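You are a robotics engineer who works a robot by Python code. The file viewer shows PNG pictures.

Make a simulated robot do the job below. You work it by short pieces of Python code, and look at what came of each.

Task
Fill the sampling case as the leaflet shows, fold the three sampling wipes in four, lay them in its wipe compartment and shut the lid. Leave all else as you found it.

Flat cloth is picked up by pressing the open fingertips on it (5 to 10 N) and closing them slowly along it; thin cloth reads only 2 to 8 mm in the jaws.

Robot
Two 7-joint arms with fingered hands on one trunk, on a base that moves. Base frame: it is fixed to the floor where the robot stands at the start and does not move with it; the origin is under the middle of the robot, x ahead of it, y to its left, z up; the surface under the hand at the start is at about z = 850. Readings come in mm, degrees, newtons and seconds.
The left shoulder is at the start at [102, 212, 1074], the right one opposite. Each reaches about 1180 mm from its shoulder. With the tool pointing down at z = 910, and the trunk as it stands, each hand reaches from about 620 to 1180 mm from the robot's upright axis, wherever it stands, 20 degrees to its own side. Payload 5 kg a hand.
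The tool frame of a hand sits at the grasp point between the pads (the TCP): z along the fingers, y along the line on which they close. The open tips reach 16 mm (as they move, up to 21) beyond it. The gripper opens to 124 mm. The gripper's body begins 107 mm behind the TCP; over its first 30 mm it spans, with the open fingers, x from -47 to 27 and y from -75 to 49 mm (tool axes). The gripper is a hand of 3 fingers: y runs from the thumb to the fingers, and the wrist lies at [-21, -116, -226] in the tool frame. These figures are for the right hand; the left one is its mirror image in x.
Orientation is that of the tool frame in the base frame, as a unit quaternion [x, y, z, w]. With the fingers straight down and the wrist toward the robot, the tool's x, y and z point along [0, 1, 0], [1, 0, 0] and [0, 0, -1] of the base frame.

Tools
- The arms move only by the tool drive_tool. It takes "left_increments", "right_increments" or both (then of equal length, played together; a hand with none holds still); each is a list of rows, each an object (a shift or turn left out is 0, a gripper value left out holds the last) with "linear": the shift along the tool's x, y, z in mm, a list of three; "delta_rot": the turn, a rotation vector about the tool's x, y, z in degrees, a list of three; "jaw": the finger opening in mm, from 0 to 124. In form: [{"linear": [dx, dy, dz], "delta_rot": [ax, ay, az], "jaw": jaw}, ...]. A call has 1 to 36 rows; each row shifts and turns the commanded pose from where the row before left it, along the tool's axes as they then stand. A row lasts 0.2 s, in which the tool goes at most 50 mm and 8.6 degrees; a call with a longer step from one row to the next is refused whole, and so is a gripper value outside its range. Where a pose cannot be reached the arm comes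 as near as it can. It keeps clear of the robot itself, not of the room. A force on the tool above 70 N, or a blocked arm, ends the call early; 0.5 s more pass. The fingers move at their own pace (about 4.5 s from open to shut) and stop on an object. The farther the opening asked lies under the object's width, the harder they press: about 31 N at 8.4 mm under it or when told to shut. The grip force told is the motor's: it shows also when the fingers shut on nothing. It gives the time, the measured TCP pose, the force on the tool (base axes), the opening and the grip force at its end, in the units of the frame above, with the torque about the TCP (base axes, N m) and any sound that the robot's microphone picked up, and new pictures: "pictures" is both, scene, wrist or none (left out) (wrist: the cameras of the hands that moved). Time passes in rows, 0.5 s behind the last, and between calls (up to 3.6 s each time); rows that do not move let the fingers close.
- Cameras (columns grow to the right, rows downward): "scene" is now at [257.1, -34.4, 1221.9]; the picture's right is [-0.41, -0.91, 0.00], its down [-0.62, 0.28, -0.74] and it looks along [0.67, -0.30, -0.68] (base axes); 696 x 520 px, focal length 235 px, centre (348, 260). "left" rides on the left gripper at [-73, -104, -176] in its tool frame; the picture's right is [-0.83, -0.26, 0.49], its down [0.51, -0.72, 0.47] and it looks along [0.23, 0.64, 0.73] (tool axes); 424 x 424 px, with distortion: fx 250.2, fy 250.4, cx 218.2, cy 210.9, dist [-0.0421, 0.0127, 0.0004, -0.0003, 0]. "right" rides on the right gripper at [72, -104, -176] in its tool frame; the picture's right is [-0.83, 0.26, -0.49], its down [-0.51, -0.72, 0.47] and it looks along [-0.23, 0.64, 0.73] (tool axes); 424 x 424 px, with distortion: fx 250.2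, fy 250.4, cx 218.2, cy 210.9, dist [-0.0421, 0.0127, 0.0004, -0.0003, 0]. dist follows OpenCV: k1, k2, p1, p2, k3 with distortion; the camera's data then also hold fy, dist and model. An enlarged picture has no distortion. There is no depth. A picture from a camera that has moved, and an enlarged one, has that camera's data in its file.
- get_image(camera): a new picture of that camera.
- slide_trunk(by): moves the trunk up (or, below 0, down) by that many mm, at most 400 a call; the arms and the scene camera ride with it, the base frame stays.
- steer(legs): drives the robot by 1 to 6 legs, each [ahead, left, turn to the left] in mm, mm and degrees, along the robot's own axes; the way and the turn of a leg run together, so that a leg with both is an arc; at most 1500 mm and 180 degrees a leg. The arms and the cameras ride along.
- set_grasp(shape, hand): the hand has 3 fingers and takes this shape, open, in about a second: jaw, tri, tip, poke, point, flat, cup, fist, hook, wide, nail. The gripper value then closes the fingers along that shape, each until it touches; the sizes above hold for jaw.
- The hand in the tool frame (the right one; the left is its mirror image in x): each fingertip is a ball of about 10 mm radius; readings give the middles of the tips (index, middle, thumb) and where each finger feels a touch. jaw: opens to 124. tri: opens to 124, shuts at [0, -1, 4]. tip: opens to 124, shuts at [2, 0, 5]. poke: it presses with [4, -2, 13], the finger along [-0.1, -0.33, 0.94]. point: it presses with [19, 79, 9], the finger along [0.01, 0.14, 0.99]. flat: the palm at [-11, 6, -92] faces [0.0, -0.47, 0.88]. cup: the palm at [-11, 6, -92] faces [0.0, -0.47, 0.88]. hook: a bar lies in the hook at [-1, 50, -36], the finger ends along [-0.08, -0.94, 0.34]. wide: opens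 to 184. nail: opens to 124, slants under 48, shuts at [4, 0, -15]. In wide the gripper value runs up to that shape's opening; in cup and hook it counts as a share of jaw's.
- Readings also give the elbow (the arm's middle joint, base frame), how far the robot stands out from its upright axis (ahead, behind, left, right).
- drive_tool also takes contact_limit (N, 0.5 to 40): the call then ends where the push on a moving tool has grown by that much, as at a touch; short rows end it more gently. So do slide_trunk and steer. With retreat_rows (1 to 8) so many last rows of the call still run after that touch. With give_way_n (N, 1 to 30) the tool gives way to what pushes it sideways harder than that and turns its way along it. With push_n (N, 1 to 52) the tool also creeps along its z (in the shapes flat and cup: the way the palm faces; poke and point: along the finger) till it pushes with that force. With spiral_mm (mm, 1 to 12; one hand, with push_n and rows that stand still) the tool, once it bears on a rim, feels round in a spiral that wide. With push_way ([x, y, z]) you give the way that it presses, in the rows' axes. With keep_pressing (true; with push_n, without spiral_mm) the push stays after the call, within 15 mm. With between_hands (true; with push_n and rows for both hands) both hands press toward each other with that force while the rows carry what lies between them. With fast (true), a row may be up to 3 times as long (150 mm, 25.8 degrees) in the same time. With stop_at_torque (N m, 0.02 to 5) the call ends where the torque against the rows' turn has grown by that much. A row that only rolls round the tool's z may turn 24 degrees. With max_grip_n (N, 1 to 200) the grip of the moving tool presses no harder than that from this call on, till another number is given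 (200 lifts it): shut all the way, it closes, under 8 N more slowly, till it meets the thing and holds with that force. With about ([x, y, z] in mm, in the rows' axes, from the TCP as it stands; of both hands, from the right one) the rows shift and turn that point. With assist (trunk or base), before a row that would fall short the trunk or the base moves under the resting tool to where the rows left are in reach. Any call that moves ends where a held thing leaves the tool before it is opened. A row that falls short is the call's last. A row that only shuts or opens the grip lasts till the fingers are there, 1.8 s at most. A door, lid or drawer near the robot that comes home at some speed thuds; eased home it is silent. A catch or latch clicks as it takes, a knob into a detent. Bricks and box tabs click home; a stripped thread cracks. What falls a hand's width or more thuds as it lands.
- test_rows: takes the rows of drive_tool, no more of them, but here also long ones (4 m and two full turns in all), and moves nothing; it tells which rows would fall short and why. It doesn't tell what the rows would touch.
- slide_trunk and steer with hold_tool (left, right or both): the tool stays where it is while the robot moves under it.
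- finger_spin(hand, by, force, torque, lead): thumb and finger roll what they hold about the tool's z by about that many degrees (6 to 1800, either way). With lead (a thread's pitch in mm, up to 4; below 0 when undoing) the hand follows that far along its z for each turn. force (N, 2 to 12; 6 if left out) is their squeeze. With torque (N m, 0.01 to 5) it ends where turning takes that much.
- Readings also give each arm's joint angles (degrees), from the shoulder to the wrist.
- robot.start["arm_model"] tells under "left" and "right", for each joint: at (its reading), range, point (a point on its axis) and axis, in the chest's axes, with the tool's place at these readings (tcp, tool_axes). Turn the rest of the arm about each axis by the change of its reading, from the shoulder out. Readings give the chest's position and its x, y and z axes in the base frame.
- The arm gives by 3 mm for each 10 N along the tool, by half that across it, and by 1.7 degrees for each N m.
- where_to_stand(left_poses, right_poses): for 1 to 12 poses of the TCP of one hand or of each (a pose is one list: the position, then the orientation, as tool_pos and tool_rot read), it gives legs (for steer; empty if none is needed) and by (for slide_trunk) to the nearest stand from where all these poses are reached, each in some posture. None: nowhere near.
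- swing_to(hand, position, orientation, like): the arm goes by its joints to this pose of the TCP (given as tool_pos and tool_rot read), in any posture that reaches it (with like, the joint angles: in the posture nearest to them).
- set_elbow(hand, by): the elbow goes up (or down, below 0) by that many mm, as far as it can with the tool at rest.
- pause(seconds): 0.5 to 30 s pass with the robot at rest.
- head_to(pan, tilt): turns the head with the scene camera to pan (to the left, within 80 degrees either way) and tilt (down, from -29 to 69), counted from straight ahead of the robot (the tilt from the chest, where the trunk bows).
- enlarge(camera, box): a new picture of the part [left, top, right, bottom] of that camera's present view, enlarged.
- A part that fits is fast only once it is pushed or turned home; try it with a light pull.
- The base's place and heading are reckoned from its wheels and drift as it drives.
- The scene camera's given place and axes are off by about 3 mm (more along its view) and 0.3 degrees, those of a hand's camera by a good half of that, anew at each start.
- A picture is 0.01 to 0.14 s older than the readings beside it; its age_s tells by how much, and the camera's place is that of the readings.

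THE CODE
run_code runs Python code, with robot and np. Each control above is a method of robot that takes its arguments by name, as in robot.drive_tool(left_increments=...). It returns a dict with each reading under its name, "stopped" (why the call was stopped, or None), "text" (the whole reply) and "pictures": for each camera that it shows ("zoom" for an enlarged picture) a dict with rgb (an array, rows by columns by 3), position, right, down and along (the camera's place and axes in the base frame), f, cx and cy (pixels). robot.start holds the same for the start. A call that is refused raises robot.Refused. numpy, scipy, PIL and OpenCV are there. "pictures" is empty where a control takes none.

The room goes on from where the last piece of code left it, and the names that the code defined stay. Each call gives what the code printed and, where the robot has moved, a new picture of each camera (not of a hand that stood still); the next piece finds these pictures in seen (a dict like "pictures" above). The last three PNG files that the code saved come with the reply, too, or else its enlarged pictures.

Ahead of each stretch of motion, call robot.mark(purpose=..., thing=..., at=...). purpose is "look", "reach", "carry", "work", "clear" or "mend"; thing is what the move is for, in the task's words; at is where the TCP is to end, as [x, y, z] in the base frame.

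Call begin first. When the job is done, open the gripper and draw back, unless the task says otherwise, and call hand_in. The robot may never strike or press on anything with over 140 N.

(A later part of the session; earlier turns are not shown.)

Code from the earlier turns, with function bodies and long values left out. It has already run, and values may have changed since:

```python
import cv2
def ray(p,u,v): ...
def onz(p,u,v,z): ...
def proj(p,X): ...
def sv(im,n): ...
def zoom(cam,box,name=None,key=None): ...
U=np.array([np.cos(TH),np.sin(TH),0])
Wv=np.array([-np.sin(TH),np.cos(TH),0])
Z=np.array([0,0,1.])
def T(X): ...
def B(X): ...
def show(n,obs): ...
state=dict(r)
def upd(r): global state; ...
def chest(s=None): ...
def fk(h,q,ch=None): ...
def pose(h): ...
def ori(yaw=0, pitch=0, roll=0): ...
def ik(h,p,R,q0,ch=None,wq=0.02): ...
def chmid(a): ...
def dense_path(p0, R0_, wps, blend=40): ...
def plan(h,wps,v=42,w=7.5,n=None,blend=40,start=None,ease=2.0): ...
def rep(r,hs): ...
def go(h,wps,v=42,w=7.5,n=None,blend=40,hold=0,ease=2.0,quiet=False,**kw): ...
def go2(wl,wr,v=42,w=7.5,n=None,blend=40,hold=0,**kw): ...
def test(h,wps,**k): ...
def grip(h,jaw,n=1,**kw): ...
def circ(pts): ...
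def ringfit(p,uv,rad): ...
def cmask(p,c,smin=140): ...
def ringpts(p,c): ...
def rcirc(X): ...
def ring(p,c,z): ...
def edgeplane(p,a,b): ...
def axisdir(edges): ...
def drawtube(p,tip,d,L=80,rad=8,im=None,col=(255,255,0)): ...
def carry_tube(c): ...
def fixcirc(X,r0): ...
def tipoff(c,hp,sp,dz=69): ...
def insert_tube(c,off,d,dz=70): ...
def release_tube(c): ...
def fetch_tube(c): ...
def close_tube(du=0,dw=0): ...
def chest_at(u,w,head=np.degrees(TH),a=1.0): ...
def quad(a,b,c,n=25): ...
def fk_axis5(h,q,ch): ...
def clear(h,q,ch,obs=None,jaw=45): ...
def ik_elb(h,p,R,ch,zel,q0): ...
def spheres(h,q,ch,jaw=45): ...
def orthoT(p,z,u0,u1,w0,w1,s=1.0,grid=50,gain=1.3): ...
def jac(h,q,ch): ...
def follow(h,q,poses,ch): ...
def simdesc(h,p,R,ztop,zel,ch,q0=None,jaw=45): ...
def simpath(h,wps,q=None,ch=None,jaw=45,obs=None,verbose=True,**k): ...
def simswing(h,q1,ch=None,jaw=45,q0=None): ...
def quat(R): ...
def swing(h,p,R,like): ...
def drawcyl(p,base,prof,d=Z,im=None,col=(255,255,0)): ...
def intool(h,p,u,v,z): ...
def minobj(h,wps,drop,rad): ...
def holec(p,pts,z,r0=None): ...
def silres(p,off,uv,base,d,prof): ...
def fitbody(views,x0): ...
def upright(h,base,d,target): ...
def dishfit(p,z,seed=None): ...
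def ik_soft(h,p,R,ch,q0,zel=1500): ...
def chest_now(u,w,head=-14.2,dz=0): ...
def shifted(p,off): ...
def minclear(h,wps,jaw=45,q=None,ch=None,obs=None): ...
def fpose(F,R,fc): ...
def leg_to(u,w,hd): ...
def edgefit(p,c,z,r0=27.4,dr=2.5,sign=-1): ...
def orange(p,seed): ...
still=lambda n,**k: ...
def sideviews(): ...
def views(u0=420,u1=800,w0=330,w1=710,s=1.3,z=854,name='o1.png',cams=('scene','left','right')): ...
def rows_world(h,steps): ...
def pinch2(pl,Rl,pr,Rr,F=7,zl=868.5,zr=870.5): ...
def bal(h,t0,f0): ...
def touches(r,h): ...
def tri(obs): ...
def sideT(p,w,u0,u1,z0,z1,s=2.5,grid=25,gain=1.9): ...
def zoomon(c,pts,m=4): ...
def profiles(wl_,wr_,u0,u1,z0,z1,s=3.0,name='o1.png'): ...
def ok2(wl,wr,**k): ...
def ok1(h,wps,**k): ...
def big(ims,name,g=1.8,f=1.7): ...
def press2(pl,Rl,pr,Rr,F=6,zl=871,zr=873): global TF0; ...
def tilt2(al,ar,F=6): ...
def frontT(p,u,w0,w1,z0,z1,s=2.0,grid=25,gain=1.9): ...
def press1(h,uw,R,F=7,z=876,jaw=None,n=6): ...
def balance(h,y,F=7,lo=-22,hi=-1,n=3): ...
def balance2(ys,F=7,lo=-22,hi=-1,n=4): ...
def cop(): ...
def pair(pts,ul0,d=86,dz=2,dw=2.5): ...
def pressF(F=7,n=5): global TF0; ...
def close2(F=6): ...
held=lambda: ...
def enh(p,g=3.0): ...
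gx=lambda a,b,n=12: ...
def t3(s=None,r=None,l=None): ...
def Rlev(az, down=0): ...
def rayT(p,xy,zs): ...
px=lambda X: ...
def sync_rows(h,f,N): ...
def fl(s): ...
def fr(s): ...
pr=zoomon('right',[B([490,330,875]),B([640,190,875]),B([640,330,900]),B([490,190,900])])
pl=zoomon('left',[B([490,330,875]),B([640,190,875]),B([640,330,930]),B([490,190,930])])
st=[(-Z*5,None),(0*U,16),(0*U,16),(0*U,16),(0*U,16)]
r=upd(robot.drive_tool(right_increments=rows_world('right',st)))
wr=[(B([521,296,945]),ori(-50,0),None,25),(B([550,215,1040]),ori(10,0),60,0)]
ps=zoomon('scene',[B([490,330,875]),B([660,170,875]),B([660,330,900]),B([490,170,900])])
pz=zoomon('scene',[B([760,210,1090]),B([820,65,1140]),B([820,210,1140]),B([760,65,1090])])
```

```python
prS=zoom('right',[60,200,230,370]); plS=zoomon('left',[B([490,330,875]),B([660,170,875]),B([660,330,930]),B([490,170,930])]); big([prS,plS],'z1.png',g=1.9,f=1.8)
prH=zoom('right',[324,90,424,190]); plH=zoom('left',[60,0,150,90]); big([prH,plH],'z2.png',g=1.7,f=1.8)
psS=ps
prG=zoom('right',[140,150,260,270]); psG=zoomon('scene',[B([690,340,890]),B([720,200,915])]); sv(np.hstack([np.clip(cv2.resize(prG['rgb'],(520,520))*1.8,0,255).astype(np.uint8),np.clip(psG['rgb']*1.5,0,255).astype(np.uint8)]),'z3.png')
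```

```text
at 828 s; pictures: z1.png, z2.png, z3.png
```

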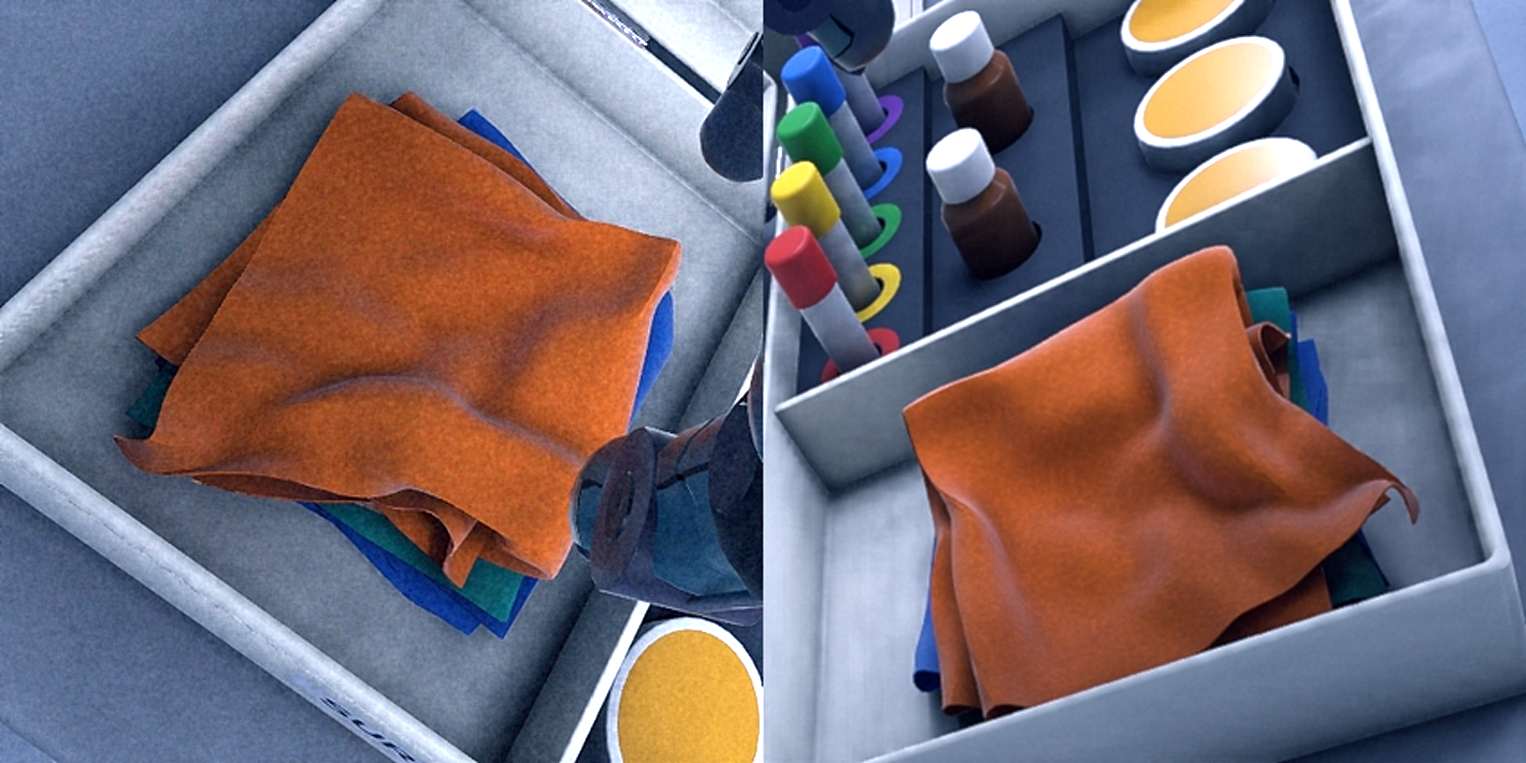

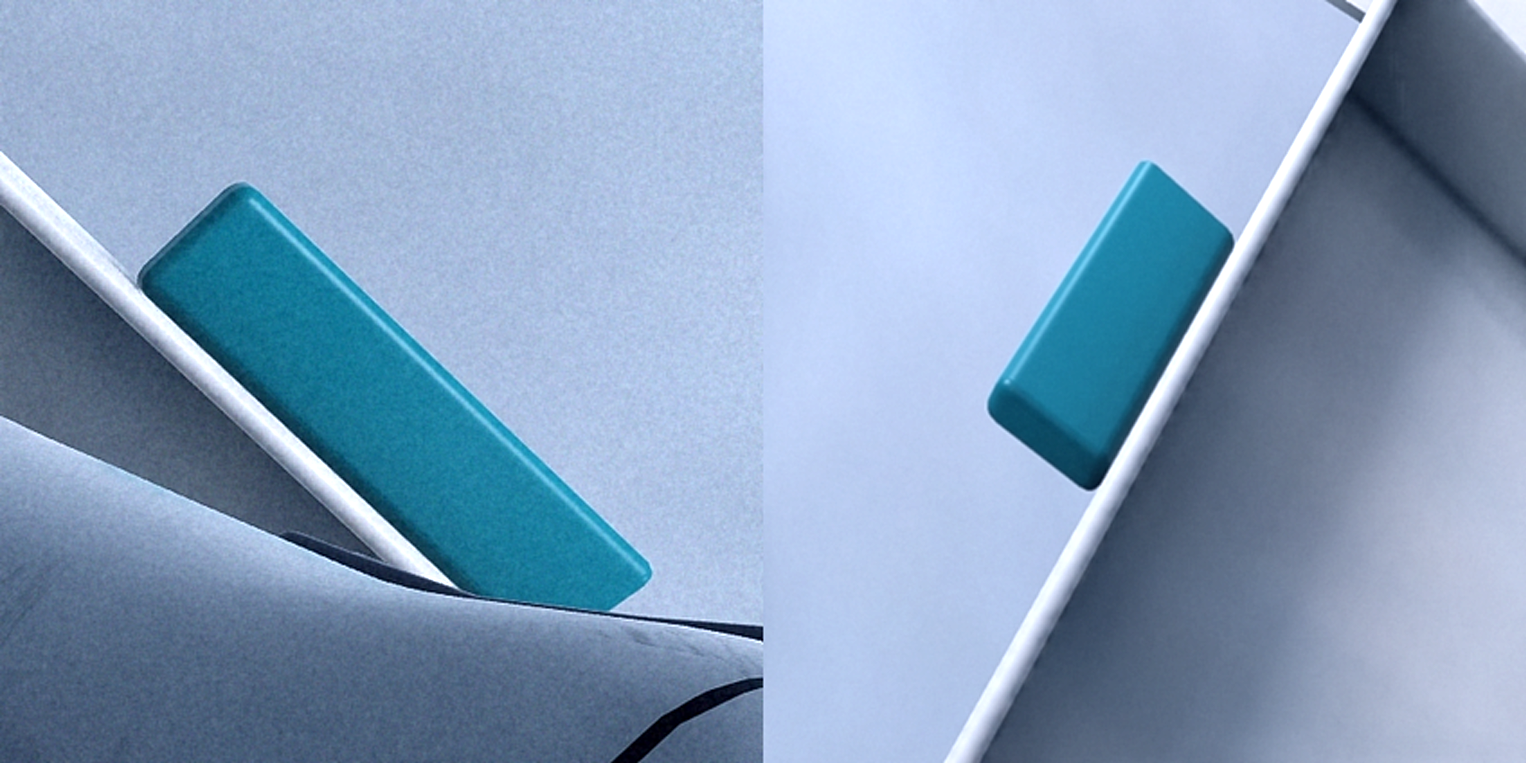

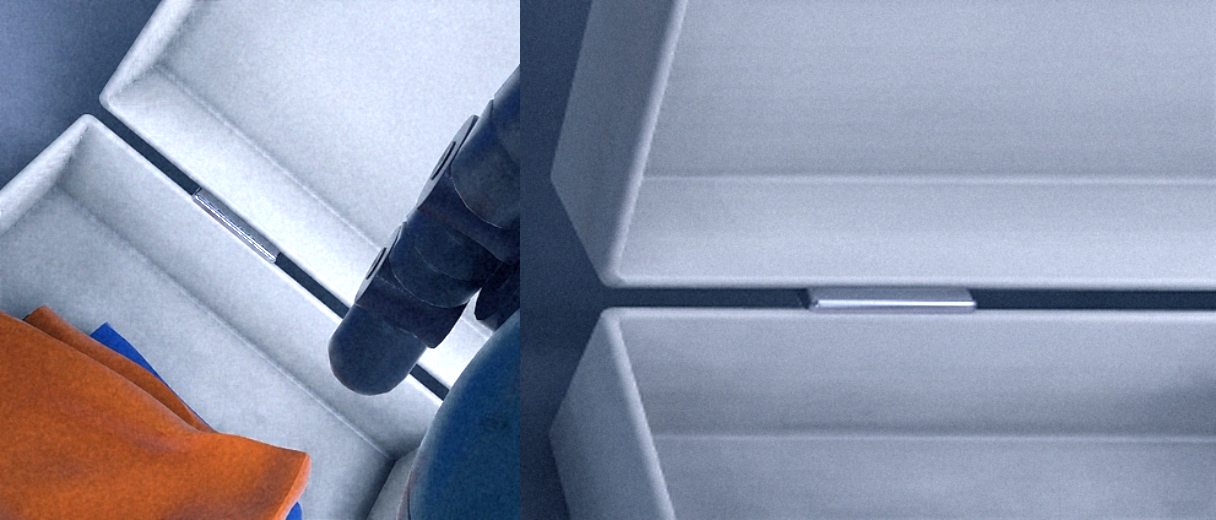

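```python
def t4(S,Rr,L,s,r,l,f=1.8,off=763):
    o=[]
    if s: o.append((S,s))
    if r: o.append((Rr,(r[0]/f,r[1]/f)))
    if l: o.append((L,((l[0]-off)/f,l[1]/f)))
    return tri(o)
print('far right',t4(psS,prS,plS,(418,93),(680,243),(905,408)))
print('near right',t4(psS,prS,plS,(575,362),(553,577),(1228,249)))
print('A tip',t4(psS,prS,plS,(243,467),(114,436),(1415,523)))
print('A top',t4(psS,prS,plS,(285,470),(150,470),(1392,482)))
print('rim front-left',t4(psS,prS,plS,(158,488),None,(1495,560)))
print('divider near',t4(psS,prS,plS,None,(565,763),(1368,142)), 'far',t4(psS,prS,plS,None,None,(778,408)) if 0 else '')
print('tab TL front',t4(pz,prH,plH,(218,262),(252,196),(1008,382)))
print('tab TR front',t4(pz,prH,plH,(624,263),(648,574),(1148,166)))
print('tab BL front',t4(pz,prH,plH,(187,340),(150,288),(1098,470)))
print('tab BR front',t4(pz,prH,plH,(592,343),None,(1232,238)))
print('tab TL back',t4(pz,prH,plH,(203,249),None,(988,405)))
k=424/520
print('hinge L',tri([(prG,(197*k,195*k)),(psG,(810-520,298))])); print('hinge R',tri([(prG,(277*k,257*k)),(psG,(974-520,299))]))
print('rim back-left',tri([(prG,(88*k,118*k)),(psG,(610-520,313))]),'lid back-left',tri([(prG,(104*k,103*k)),(psG,(612-520,282))]))
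```

```text
far right (array([639., 193., 902.]), [4.7, 2.6, 2.3])
near right (array([531., 174., 893.]), [4.6, 1.3, 3.5])
A tip (array([500., 294., 877.]), [3.3, 0.4, 3.0])
A top (array([500., 280., 878.]), [4.7, 1.5, 6.1])
rim front-left (array([484., 333., 896.]), [3.9, 3.9])
divider near (array([492., 147., 894.]), [3.8, 3.8]) far 
tab TL front (array([ 778.,  180., 1130.]), [4.5, 5.1, 1.4])
tab TR front (array([ 778.,   84., 1130.]), [4.6, 5.3, 2.2])
tab BL front (array([ 776.,  180., 1111.]), [5.1, 4.8, 2.0])
tab BR front (array([ 771.,   86., 1110.]), [2.7, 2.7])
tab TL back (array([ 781.,  185., 1129.]), [1.9, 1.9])
hinge L (array([708., 281., 891.]), [2.7, 2.7])
hinge R (array([707., 241., 892.]), [3.3, 3.3])
rim back-left (array([703., 331., 892.]), [2.7, 2.7]) lid back-left (array([709., 330., 897.]), [3.1, 3.1])
at 828 s; pictures: none, as the robot has not moved
```

```python
print(t4(None,prH,plH,None,(252,196),(1008,382)),t4(None,prH,plH,None,(648,574),(1148,166)),t4(None,prH,plH,None,(150,288),(1098,470)))
HG=np.array([707.,898.])   # hinge (u,z), arm's frame
def lidpose(a,w=150,rad=243,off=13,beta=0,lag=0,H=None):
    # a: lid angle from shut; TCP on the tab's mid plane
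    H=HG if H is None else H; t=np.radians(a)
    r=np.array([-np.cos(t),np.sin(t)]); n=np.array([np.sin(t),np.cos(t)])
    p=H+rad*r+off*n
    return B([p[0],w,p[1]]),ori(0,90-a-lag,beta)
print(ori(0,90,20)[:,2]@U,ori(0,90,20)[:,2]@Wv)
for beta in (0,-20,20,35):
  for lag in (0,20):
    p0,R0_=lidpose(104.5,beta=beta)
    wr=[(B([640,170,1150]),R0_,None,40),(p0-R0_[:,2]*50,R0_,None,10),(p0,R0_,None,0)]+[(*lidpose(a,beta=beta,lag=lag*max(0,1-a/60)),None,0) for a in (90,75,60,45,30,15,0)]
    rows=plan('right',wr,v=48,w=8.3,ease=1)[0]
    t=robot.test_rows(right_increments=rows[:36])['text']
    print(beta,lag,len(rows),t[:230].replace('\n',' '))
    simpath('right',wr,jaw=14,obs=np.array([[u,w,z] for u in (441,460,500) for w in np.arange(-400,700,15) for z in (820,835,851)]))
```

```text
(array([ 783.,  177., 1131.]), [2.3, 2.3]) (array([ 784.,   78., 1131.]), [2.4, 2.4]) (array([ 781.,  176., 1112.]), [1.8, 1.8])
0.9396926207859083 0.3420201433256687
0 0 21 every row is in reach right fingertips at the last pose, as now bent (base frame): [[491.0, 31.0, 950.0], [429.0, 33.0, 907.0], [491.0, 31.0, 870.0]]
right 25 rows end q [  62.   68. -134.  100.  -91. -115.  150.] elb [ 220.  -25. 1210.] min clear ('ttip', -7) row 24 end [('ttip', -7), ('thumb', 20)] err 53.1 qmin [  62.   65. -147.   89.  -91. -115.   23.] qmax [104. 110. -68. 137.  78. -30. 150.]
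0 20 19 every row is in reach right fingertips at the last pose, as now bent (base frame): [[504.0, 28.0, 946.0], [431.0, 33.0, 926.0], [477.0, 35.0, 871.0]]
right 23 rows end q [  78.   78. -147.  113.  -85. -102.  151.] elb [ 180.  -53. 1282.] min clear ('ttip', 22) row 22 end [('ttip', 22), ('thumb', 44)] err 62.1 qmin [  76.   65. -147.   89.  -88. -102.   23.] qmax [104. 111. -68. 137.  78. -30. 151.]
-20 0 21 every row is in reach right fingertips at the last pose, as now bent (base frame): [[491.0, 29.0, 950.0], [433.0, 53.0, 907.0], [490.0, 30.0, 870.0]]
right 25 rows end q [  39.   68. -104.  105.  -87. -115.  135.] elb [ 172.  -20. 1168.] min clear ('ttip', -6) row 24 end [('ttip', -6), ('thumb', 12)] err 32.0 qmin [  39.   61. -113.   96.  -87. -115.   22.] qmax [ 92. 100. -69. 143.  63. -50. 135.]
-20 20 19 every row is in reach right fingertips at the last pose, as now bent (base frame): [[503.0, 27.0, 946.0], [435.0, 53.0, 926.0], [476.0, 34.0, 871.0]]
right 23 rows end q [  49.   77. -114.  118.  -77. -108.  130.] elb [ 158.  -47. 1235.] min clear ('ttip', 21) row 22 end [('ttip', 21), ('thumb', 41)] err 0.0 qmin [  49.   61. -114.   96.  -77. -108.   22.] qmax [ 92. 101. -69. 143.  63. -50. 130.]
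20 0 21 every row is in reach right fingertips at the last pose, as now bent (base frame): [[492.0, 33.0, 950.0], [433.0, 14.0, 907.0], [491.0, 33.0, 870.0]]
right 25 rows end q [ 158.  147. -147.   96.    1.   66.   39.] elb [-107.  135. 1017.] min clear ('thumb', 114) row 24 end [('thumb', 114), ('cuff', 117)] err 167.2 qmin [  74.   68. -147.   83.    1.  -73.   21.] qmax [158. 147. -68. 131.  96.  66.  61.]
20 20 20 every row is in reach right fingertips at the last pose, as now bent (base frame): [[505.0, 30.0, 946.0], [434.0, 13.0, 923.0], [477.0, 36.0, 871.0]]
right 23 rows end q [ 148.  147. -147.  106.    1.   45.   45.] elb [-164.  136. 1057.] min clear ('thumb', 100) row 22 end [('thumb', 100), ('ttip', 108)] err 120.7 qmin [  74.   68. -147.   83.    1.  -73.   21.] qmax [148. 147. -68. 131.  96.  45.  61.]
35 0 23 every row is in reach right fingertips at the last pose, as now bent (base frame): [[491.0, 34.0, 950.0], [439.0, 0.0, 906.0], [491.0, 34.0, 870.0]]
right 26 rows end q [ 166.  147. -147.   88.  164.  -78. -121.] elb [-56. 135. 993.] min clear ('thumb', 76) row 25 end [('thumb', 76), ('cuff', 81)] err 117.6 qmin [  73.   70. -147.   77.   62.  -78. -121.] qmax [166. 147. -69. 131. 164. -15.  38.]
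35 20 21 every row is in reach right fingertips at the last pose, as now bent (base frame): [[504.0, 31.0, 946.0], [440.0, 0.0, 920.0], [477.0, 37.0, 871.0]]
right 24 rows end q [ 157.  147. -147.   98.  162.  -59. -109.] elb [-113.  135. 1021.] min clear ('thumb', 75) row 23 end [('thumb', 75), ('ttip', 84)] err 87.8 qmin [  73.   70. -147.   77.   62.  -67. -109.] qmax [157. 147. -69. 131. 164. -15.  38.]
at 828 s; pictures: scene
```

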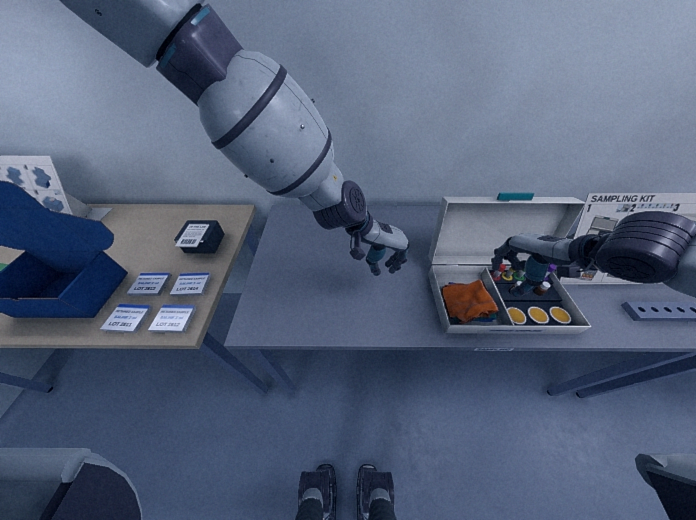

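```python
G=B([786,135,1132]); Rg=ori(0,-14.5,-18)
robot.mark(purpose='reach',thing='lid of the sampling case',at=G.tolist())
wr=[(B([640,185,1160]),ori(4,-8,-10),36,50),(B([770,155,1195]),Rg,None,25),(G-Rg[:,2]*42,Rg,None,0)]
minclear('right',wr,40)
if ok1('right',wr): go('right',wr,v=36,hold=1)
pts=[B([760,190,1100]),B([820,75,1180]),B([820,190,1180]),B([760,75,1100])]
ps=zoomon('scene',pts); pr=zoomon('right',pts); pl=zoomon('left',pts)
sv(np.clip(ps['rgb']*1.7,0,255).astype(np.uint8),'z1.png'); big([pr,pl],'z2.png',g=1.7,f=2.0); print(state['right_fingertips'])
```

```text
min clear ('tips', 27) at [ 796.  148. 1171.] end q [ 93.  61. -71.  92.  62. -88.  20.]
right T [ 795.5  148.9 1171.4] F(T) [ 0.3 -0.   0.3] grip 34.1 0.0 q [ 96.  61. -75.  93.  63. -86.  21.] elb [ 345.    7. 1339.]
   | right joints allow a turn about the tool's z of: [130.0, -120.0]
[[1.2, 26.2, 5.4], [-13.0, -4.4, -55.8], [-0.3, -29.2, 3.8]]
at 831 s; pictures: scene, right, z1.png, z2.png
```

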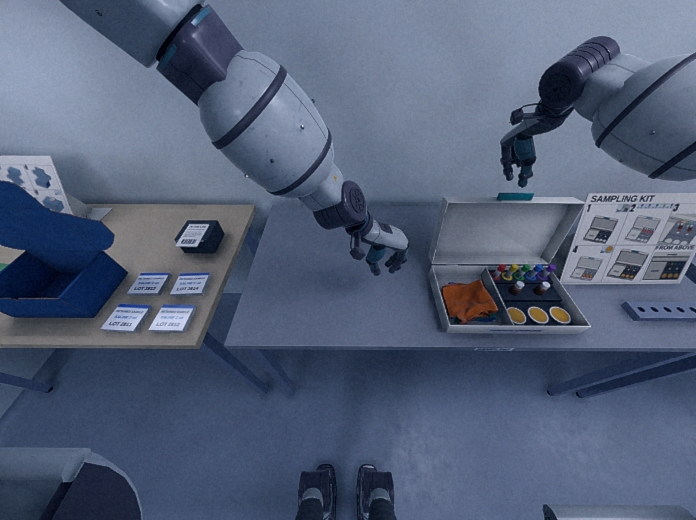

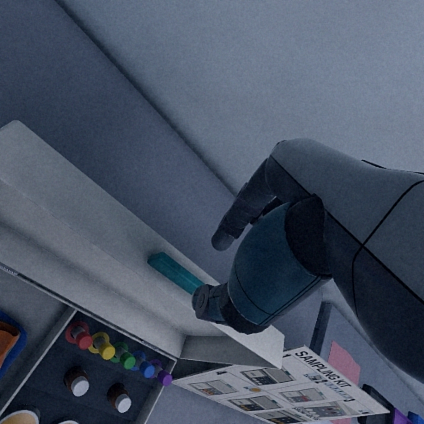

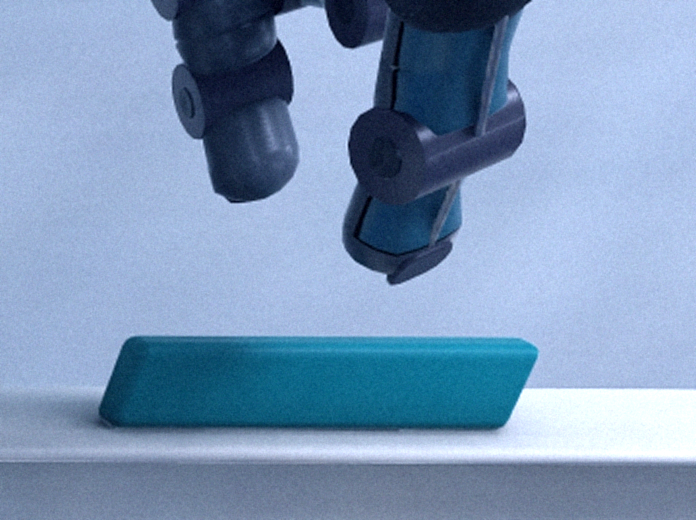

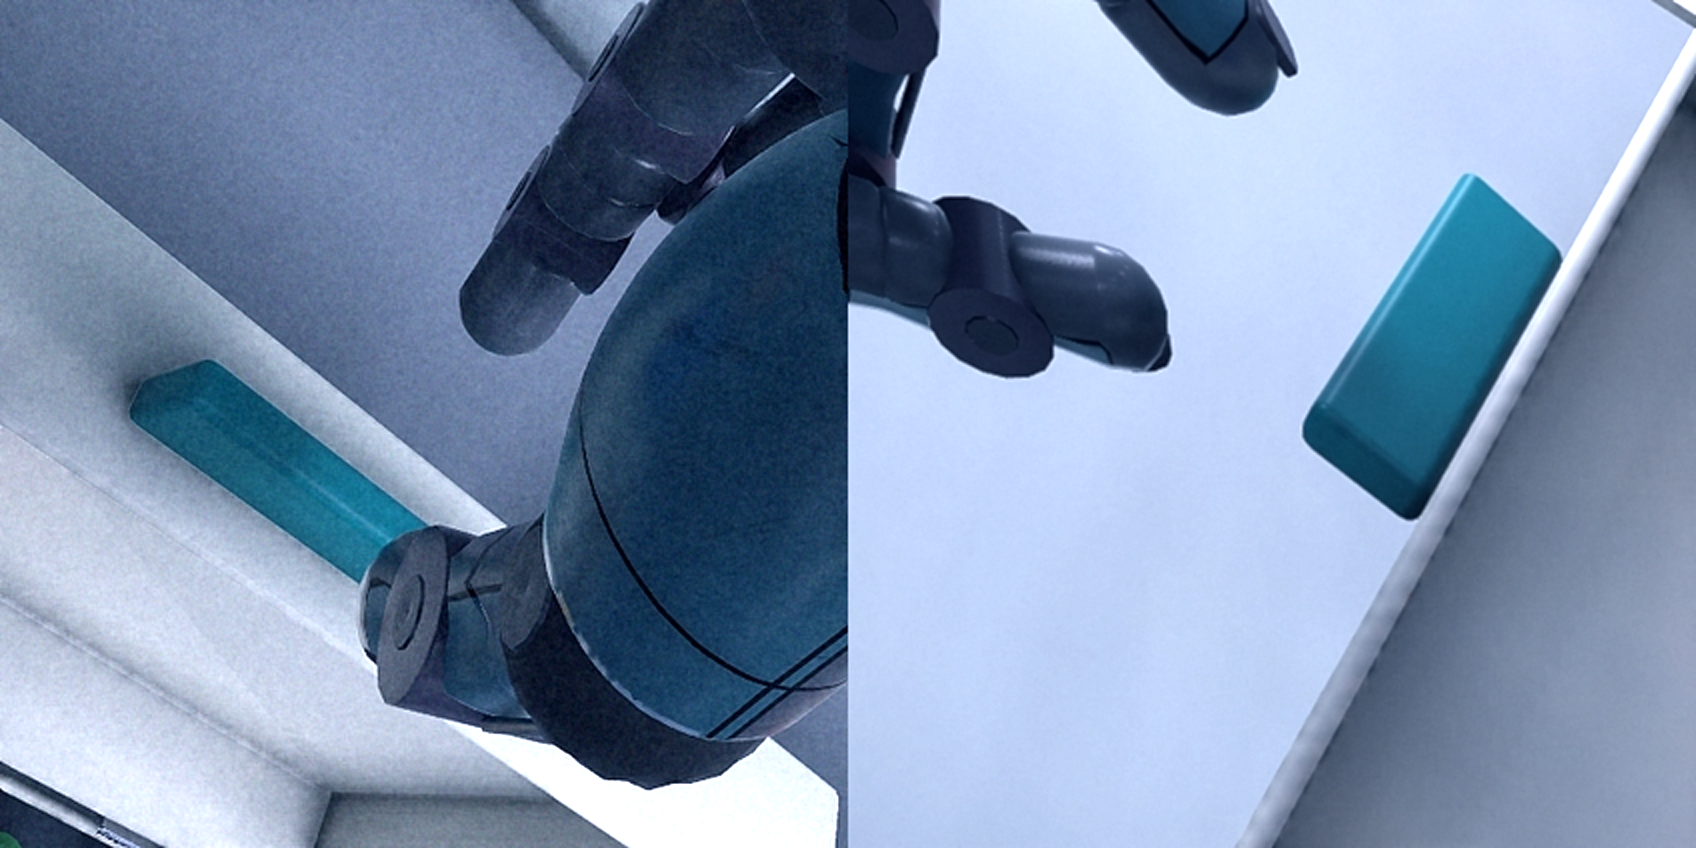

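```python
p,R=pose('right'); tips=np.array(state['right_fingertips'])
for nm,o in [('TL front',((146,350),(188,398),(1322,410))),('TL back',((130,338),(210,361),(1304,433))),('BL front',((118,425),(133,415),(1423,497))),('BL back',((100,413),(140,385),(1408,520))),('index',((253,160),(510,305),(1118,315))),('thumb',((400,228),(420,605),(1225,58)))]:
    print(nm,t3(*o),t3(None,*o[1:]),t3(o[0],o[1],None))
print([T(p+R@t).round(0) for t in tips])
```

```text
TL front (array([ 777.,  182., 1128.]), [2.1, 2.0, 2.5]) (array([ 777.,  182., 1130.]), [1.9, 1.9]) (array([ 777.,  180., 1126.]), [1.3, 1.3])
TL back (array([ 784.,  181., 1127.]), [2.5, 1.8, 2.2]) (array([ 784.,  181., 1129.]), [1.4, 1.4]) (array([ 785.,  179., 1124.]), [1.4, 1.4])
BL front (array([ 773.,  181., 1109.]), [2.4, 2.2, 3.1]) (array([ 773.,  181., 1111.]), [2.3, 2.3]) (array([ 773.,  179., 1106.]), [1.3, 1.3])
BL back (array([ 778.,  183., 1108.]), [2.0, 2.2, 2.6]) (array([ 779.,  183., 1110.]), [2.1, 2.1]) (array([ 778.,  181., 1106.]), [1.4, 1.4])
index (array([ 820.,  149., 1154.]), [2.0, 2.7, 2.0]) (array([ 820.,  148., 1154.]), [2.1, 2.1]) (array([ 820.,  147., 1152.]), [2.1, 2.1])
thumb (array([ 764.,  148., 1169.]), [1.3, 3.3, 3.0]) (array([ 764.,  148., 1170.]), [3.1, 3.1]) (array([ 762.,  148., 1169.]), [2.0, 2.0])
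[array([ 820.,  148., 1160.]), array([ 805.,  154., 1228.]), array([ 766.,  147., 1175.])]
at 831 s; pictures: none, as the robot has not moved
```

```python
HG=np.array([709.,897.5])
LP=lambda a,lag=0,rad=242.5,off=12.0: lidpose(a,w=135,rad=rad,off=off,beta=-18,lag=lag)
p0,R0_=LP(104.4); print(T(p0))
r=go('right',[(p0,R0_,None,0)],v=10,contact_limit=4)
r=upd(robot.drive_tool(right_increments=[{'jaw':12.0}]+still(1),max_grip_n=8)); print(state['right_fingertips'],state['right_grip_force'],r.get('right_touch'),state['right_wrist_force'])
F0=np.array(state['right_wrist_force'])
if np.linalg.norm(F0)<4:
    robot.mark(purpose='work',thing='lid of the sampling case',at=LP(0,20)[0].tolist())
    wr=[(*LP(a),None,0) for a in np.linspace(104.4,60,10)[1:]]
    r=go('right',wr,v=16,w=4,hold=2,contact_limit=10); print(r.get('right_touch'),state['right_fingertips'],r.get('sound'))
pts=[pose('right')[0]+np.array(d) for d in [(60,60,50),(-60,-60,-50),(60,-60,50),(-60,60,-50)]]
ps=zoomon('scene',pts); pr=zoomon('right',pts); pl=zoomon('left',pts)
sv(np.clip(ps['rgb']*1.7,0,255).astype(np.uint8),'z1.png'); big([pr,pl],'z2.png',g=1.7,f=2.0)
```

```text
[ 780.9  135.  1129.4]
right T [ 780.4  133.9 1129.4] F(T) [-0.1 -0.2  0.8] grip 34.1 0.2 q [ 92.  64. -75.  95.  62. -83.  22.] elb [ 324.   -4. 1326.]
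   | right_touch: [[5.1, 30.2, 16.8], -, -]
   | right joints allow a turn about the tool's z of: [140.0, -140.0]
[[3.2, 12.0, 3.5], [-12.6, -4.2, -68.6], [-1.0, -15.9, 2.2]] 7.6 [[3.2, 4.5, 4.8], None, [-0.1, -6.6, 1.7]] [1.0, -0.4, 0.5]
STOPPED: stopped in row 4 (right hand): the held thing left the tool; the commanded pose is now the measured one
right T [ 747.6  136.5 1138.6] F(T) [ 2.5 -0.2  4. ] grip 12.1 0.1 q [ 91.  71. -75. 106.  58. -78.  29.] elb [ 272.  -29. 1332.]
   | right_touch: [[3.9, 14.3, 11.6], -, -]
   | right joints allow a turn about the tool's z of: [140.0, -190.0]
   | stopped in row 4 (right hand): the held thing left the tool; the commanded pose is now the measured one
[[3.9, 14.3, 11.6], None, None] [[1.8, 17.7, 6.3], [-11.5, -5.3, -57.7], [-0.1, -17.9, 3.1]] None
at 837 s; pictures: scene, right, z1.png, z2.png
```

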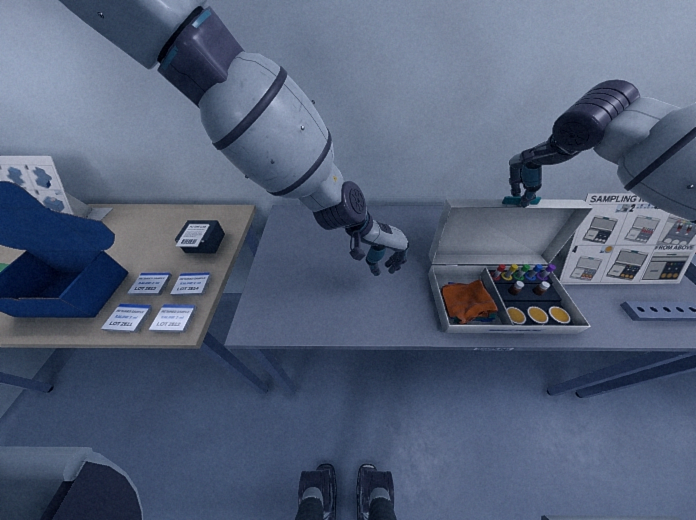

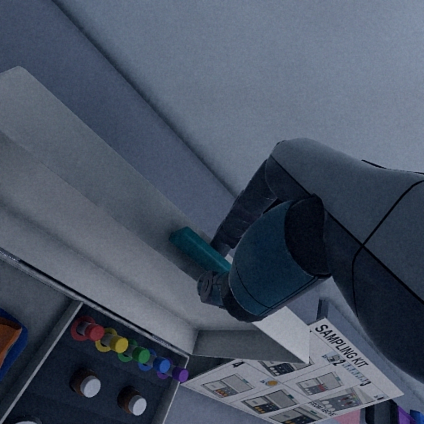

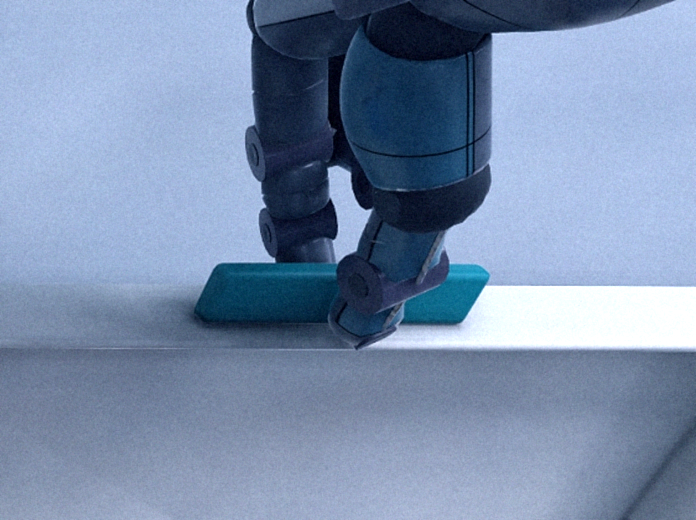

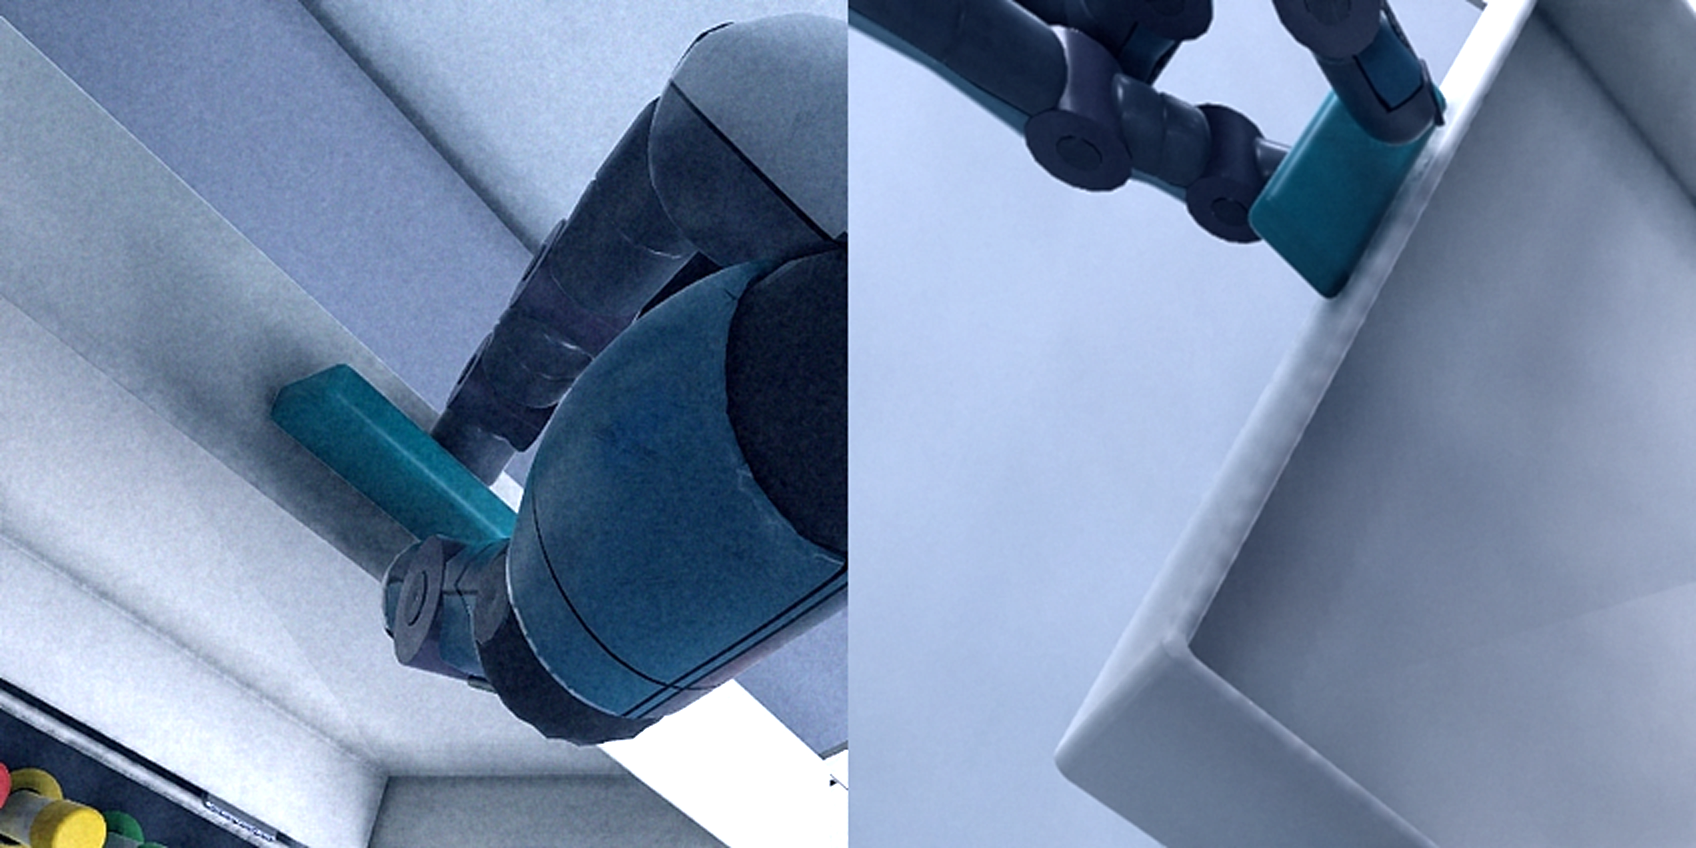

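```python
wr=[(*LP(a,rad=244.3),None,0) for a in np.linspace(92,50,10)]
r=go('right',wr,v=16,w=4,hold=2); print(r.get('right_touch'),state['right_fingertips'],[k for k in r if 'sound' in k or 'hear' in k])
pts=[pose('right')[0]+np.array(d) for d in [(40,40,40),(-40,-40,-40),(40,-40,40),(-40,40,-40)]]
ps=zoomon('scene',pts); pr=zoomon('right',pts); pl=zoomon('left',pts)
sv(np.clip(ps['rgb']*1.7,0,255).astype(np.uint8),'z1.png'); big([pr,pl],'z2.png',g=1.7,f=2.0)
```

```text
right T [ 559.3  135.8 1093.4] F(T) [-3.6 -0.6  4.9] grip 14.3 0.1 q [ 75. 102. -98. 141. -27. -57.  99.] elb [  20.  -63. 1386.]
   | left_mean force: [-0.08, -0.37, -0.04]
   | right_mean force: [-3.39, 0.38, 5.01]
   | right_touch: [[6.2, 17.8, 17.6], -, -]
   | right joints allow a turn about the tool's z of: [80.0, -300.0]
[[6.2, 17.8, 17.6], None, None] [[3.3, 16.2, 5.1], [-11.5, -5.3, -57.7], [-0.1, -17.9, 3.1]] []
at 841 s; pictures: scene, right, z1.png, z2.png
```

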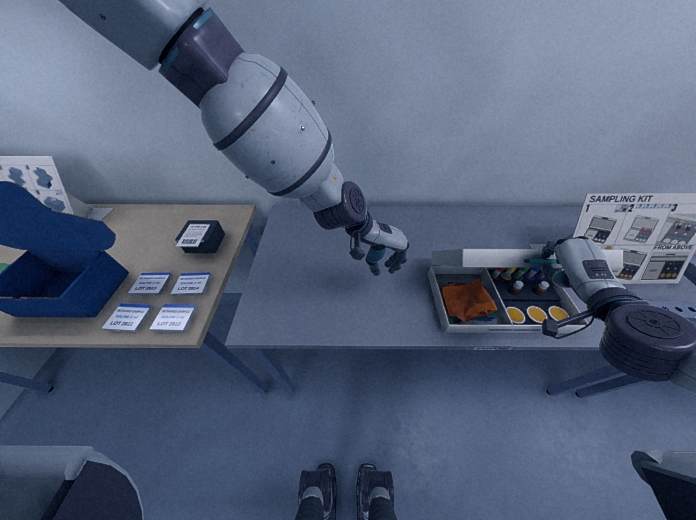

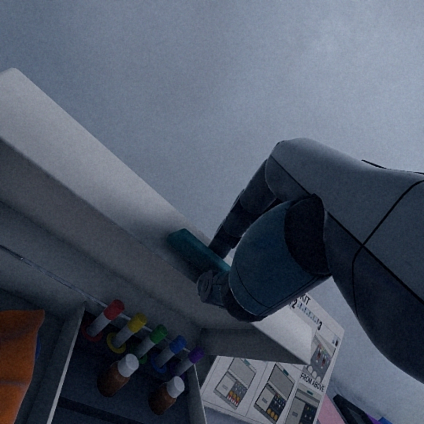

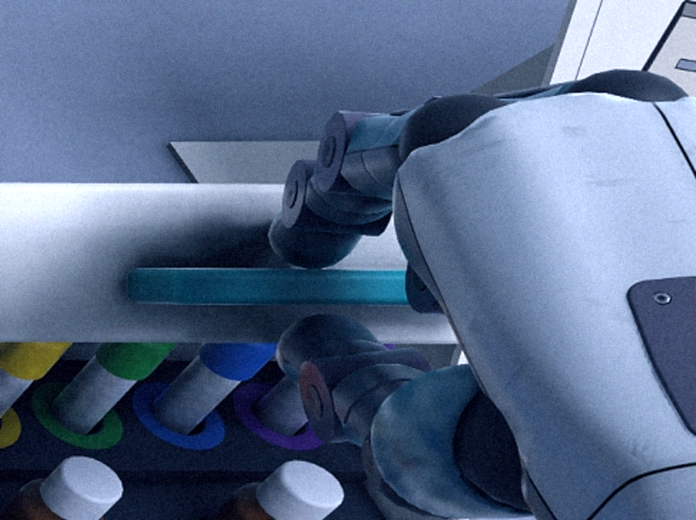

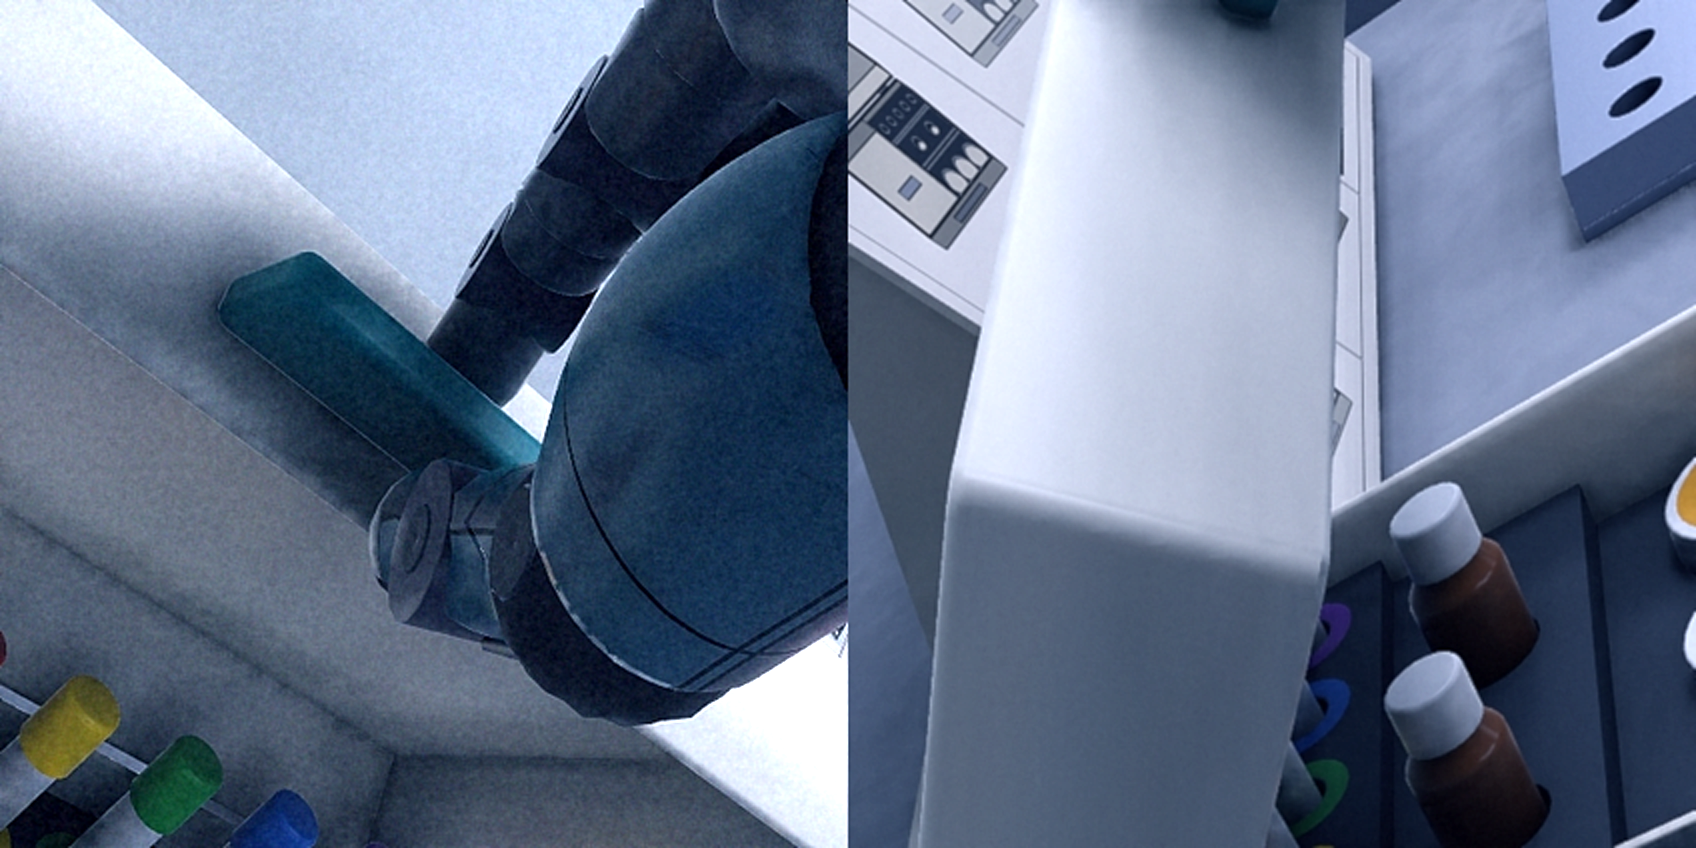

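```python
wr=[(*LP(a,rad=rd),None,0) for a,rd in [(48,247.3),(42,247.6),(36,247.9),(30,248.2),(25,248.4),(20,248.6)]]
if ok1('right',wr):
    r=go('right',wr,v=15,w=3.6,hold=3); print(r.get('right_touch'),state['right_fingertips'],[k for k in r if 'sound' in k or 'hear' in k])
pts=[pose('right')[0]+np.array(d) for d in [(40,40,40),(-40,-40,-40),(40,-40,40),(-40,40,-40)]]
ps=zoomon('scene',pts); pr=zoomon('right',pts); pl=zoomon('left',pts)
sv(np.clip(ps['rgb']*1.7,0,255).astype(np.uint8),'z1.png'); big([pr,pl],'z2.png',g=1.7,f=2.0)
```

```text
right T [481.  133.7 992.7] F(T) [ 0.2 -0.1 -1.1] grip 12.1 0.1 q [  61.   87. -120.  126.  -77.  -98.  131.] elb [ 116.  -65. 1309.]
   | left_mean force: [-0.14, -0.35, -0.04]
   | right_mean force: [-0.12, -0.03, -0.84]
   | right_touch: [-, -, [-0.3, -8.0, 2.0]]
   | right joints allow a turn about the tool's z of: [60.0, -100.0]
[None, None, [-0.3, -8.0, 2.0]] [[1.2, 15.9, 4.9], [-11.5, -5.3, -57.7], [0.6, -17.6, 4.8]] []
at 844 s; pictures: scene, right, z1.png, z2.png
```

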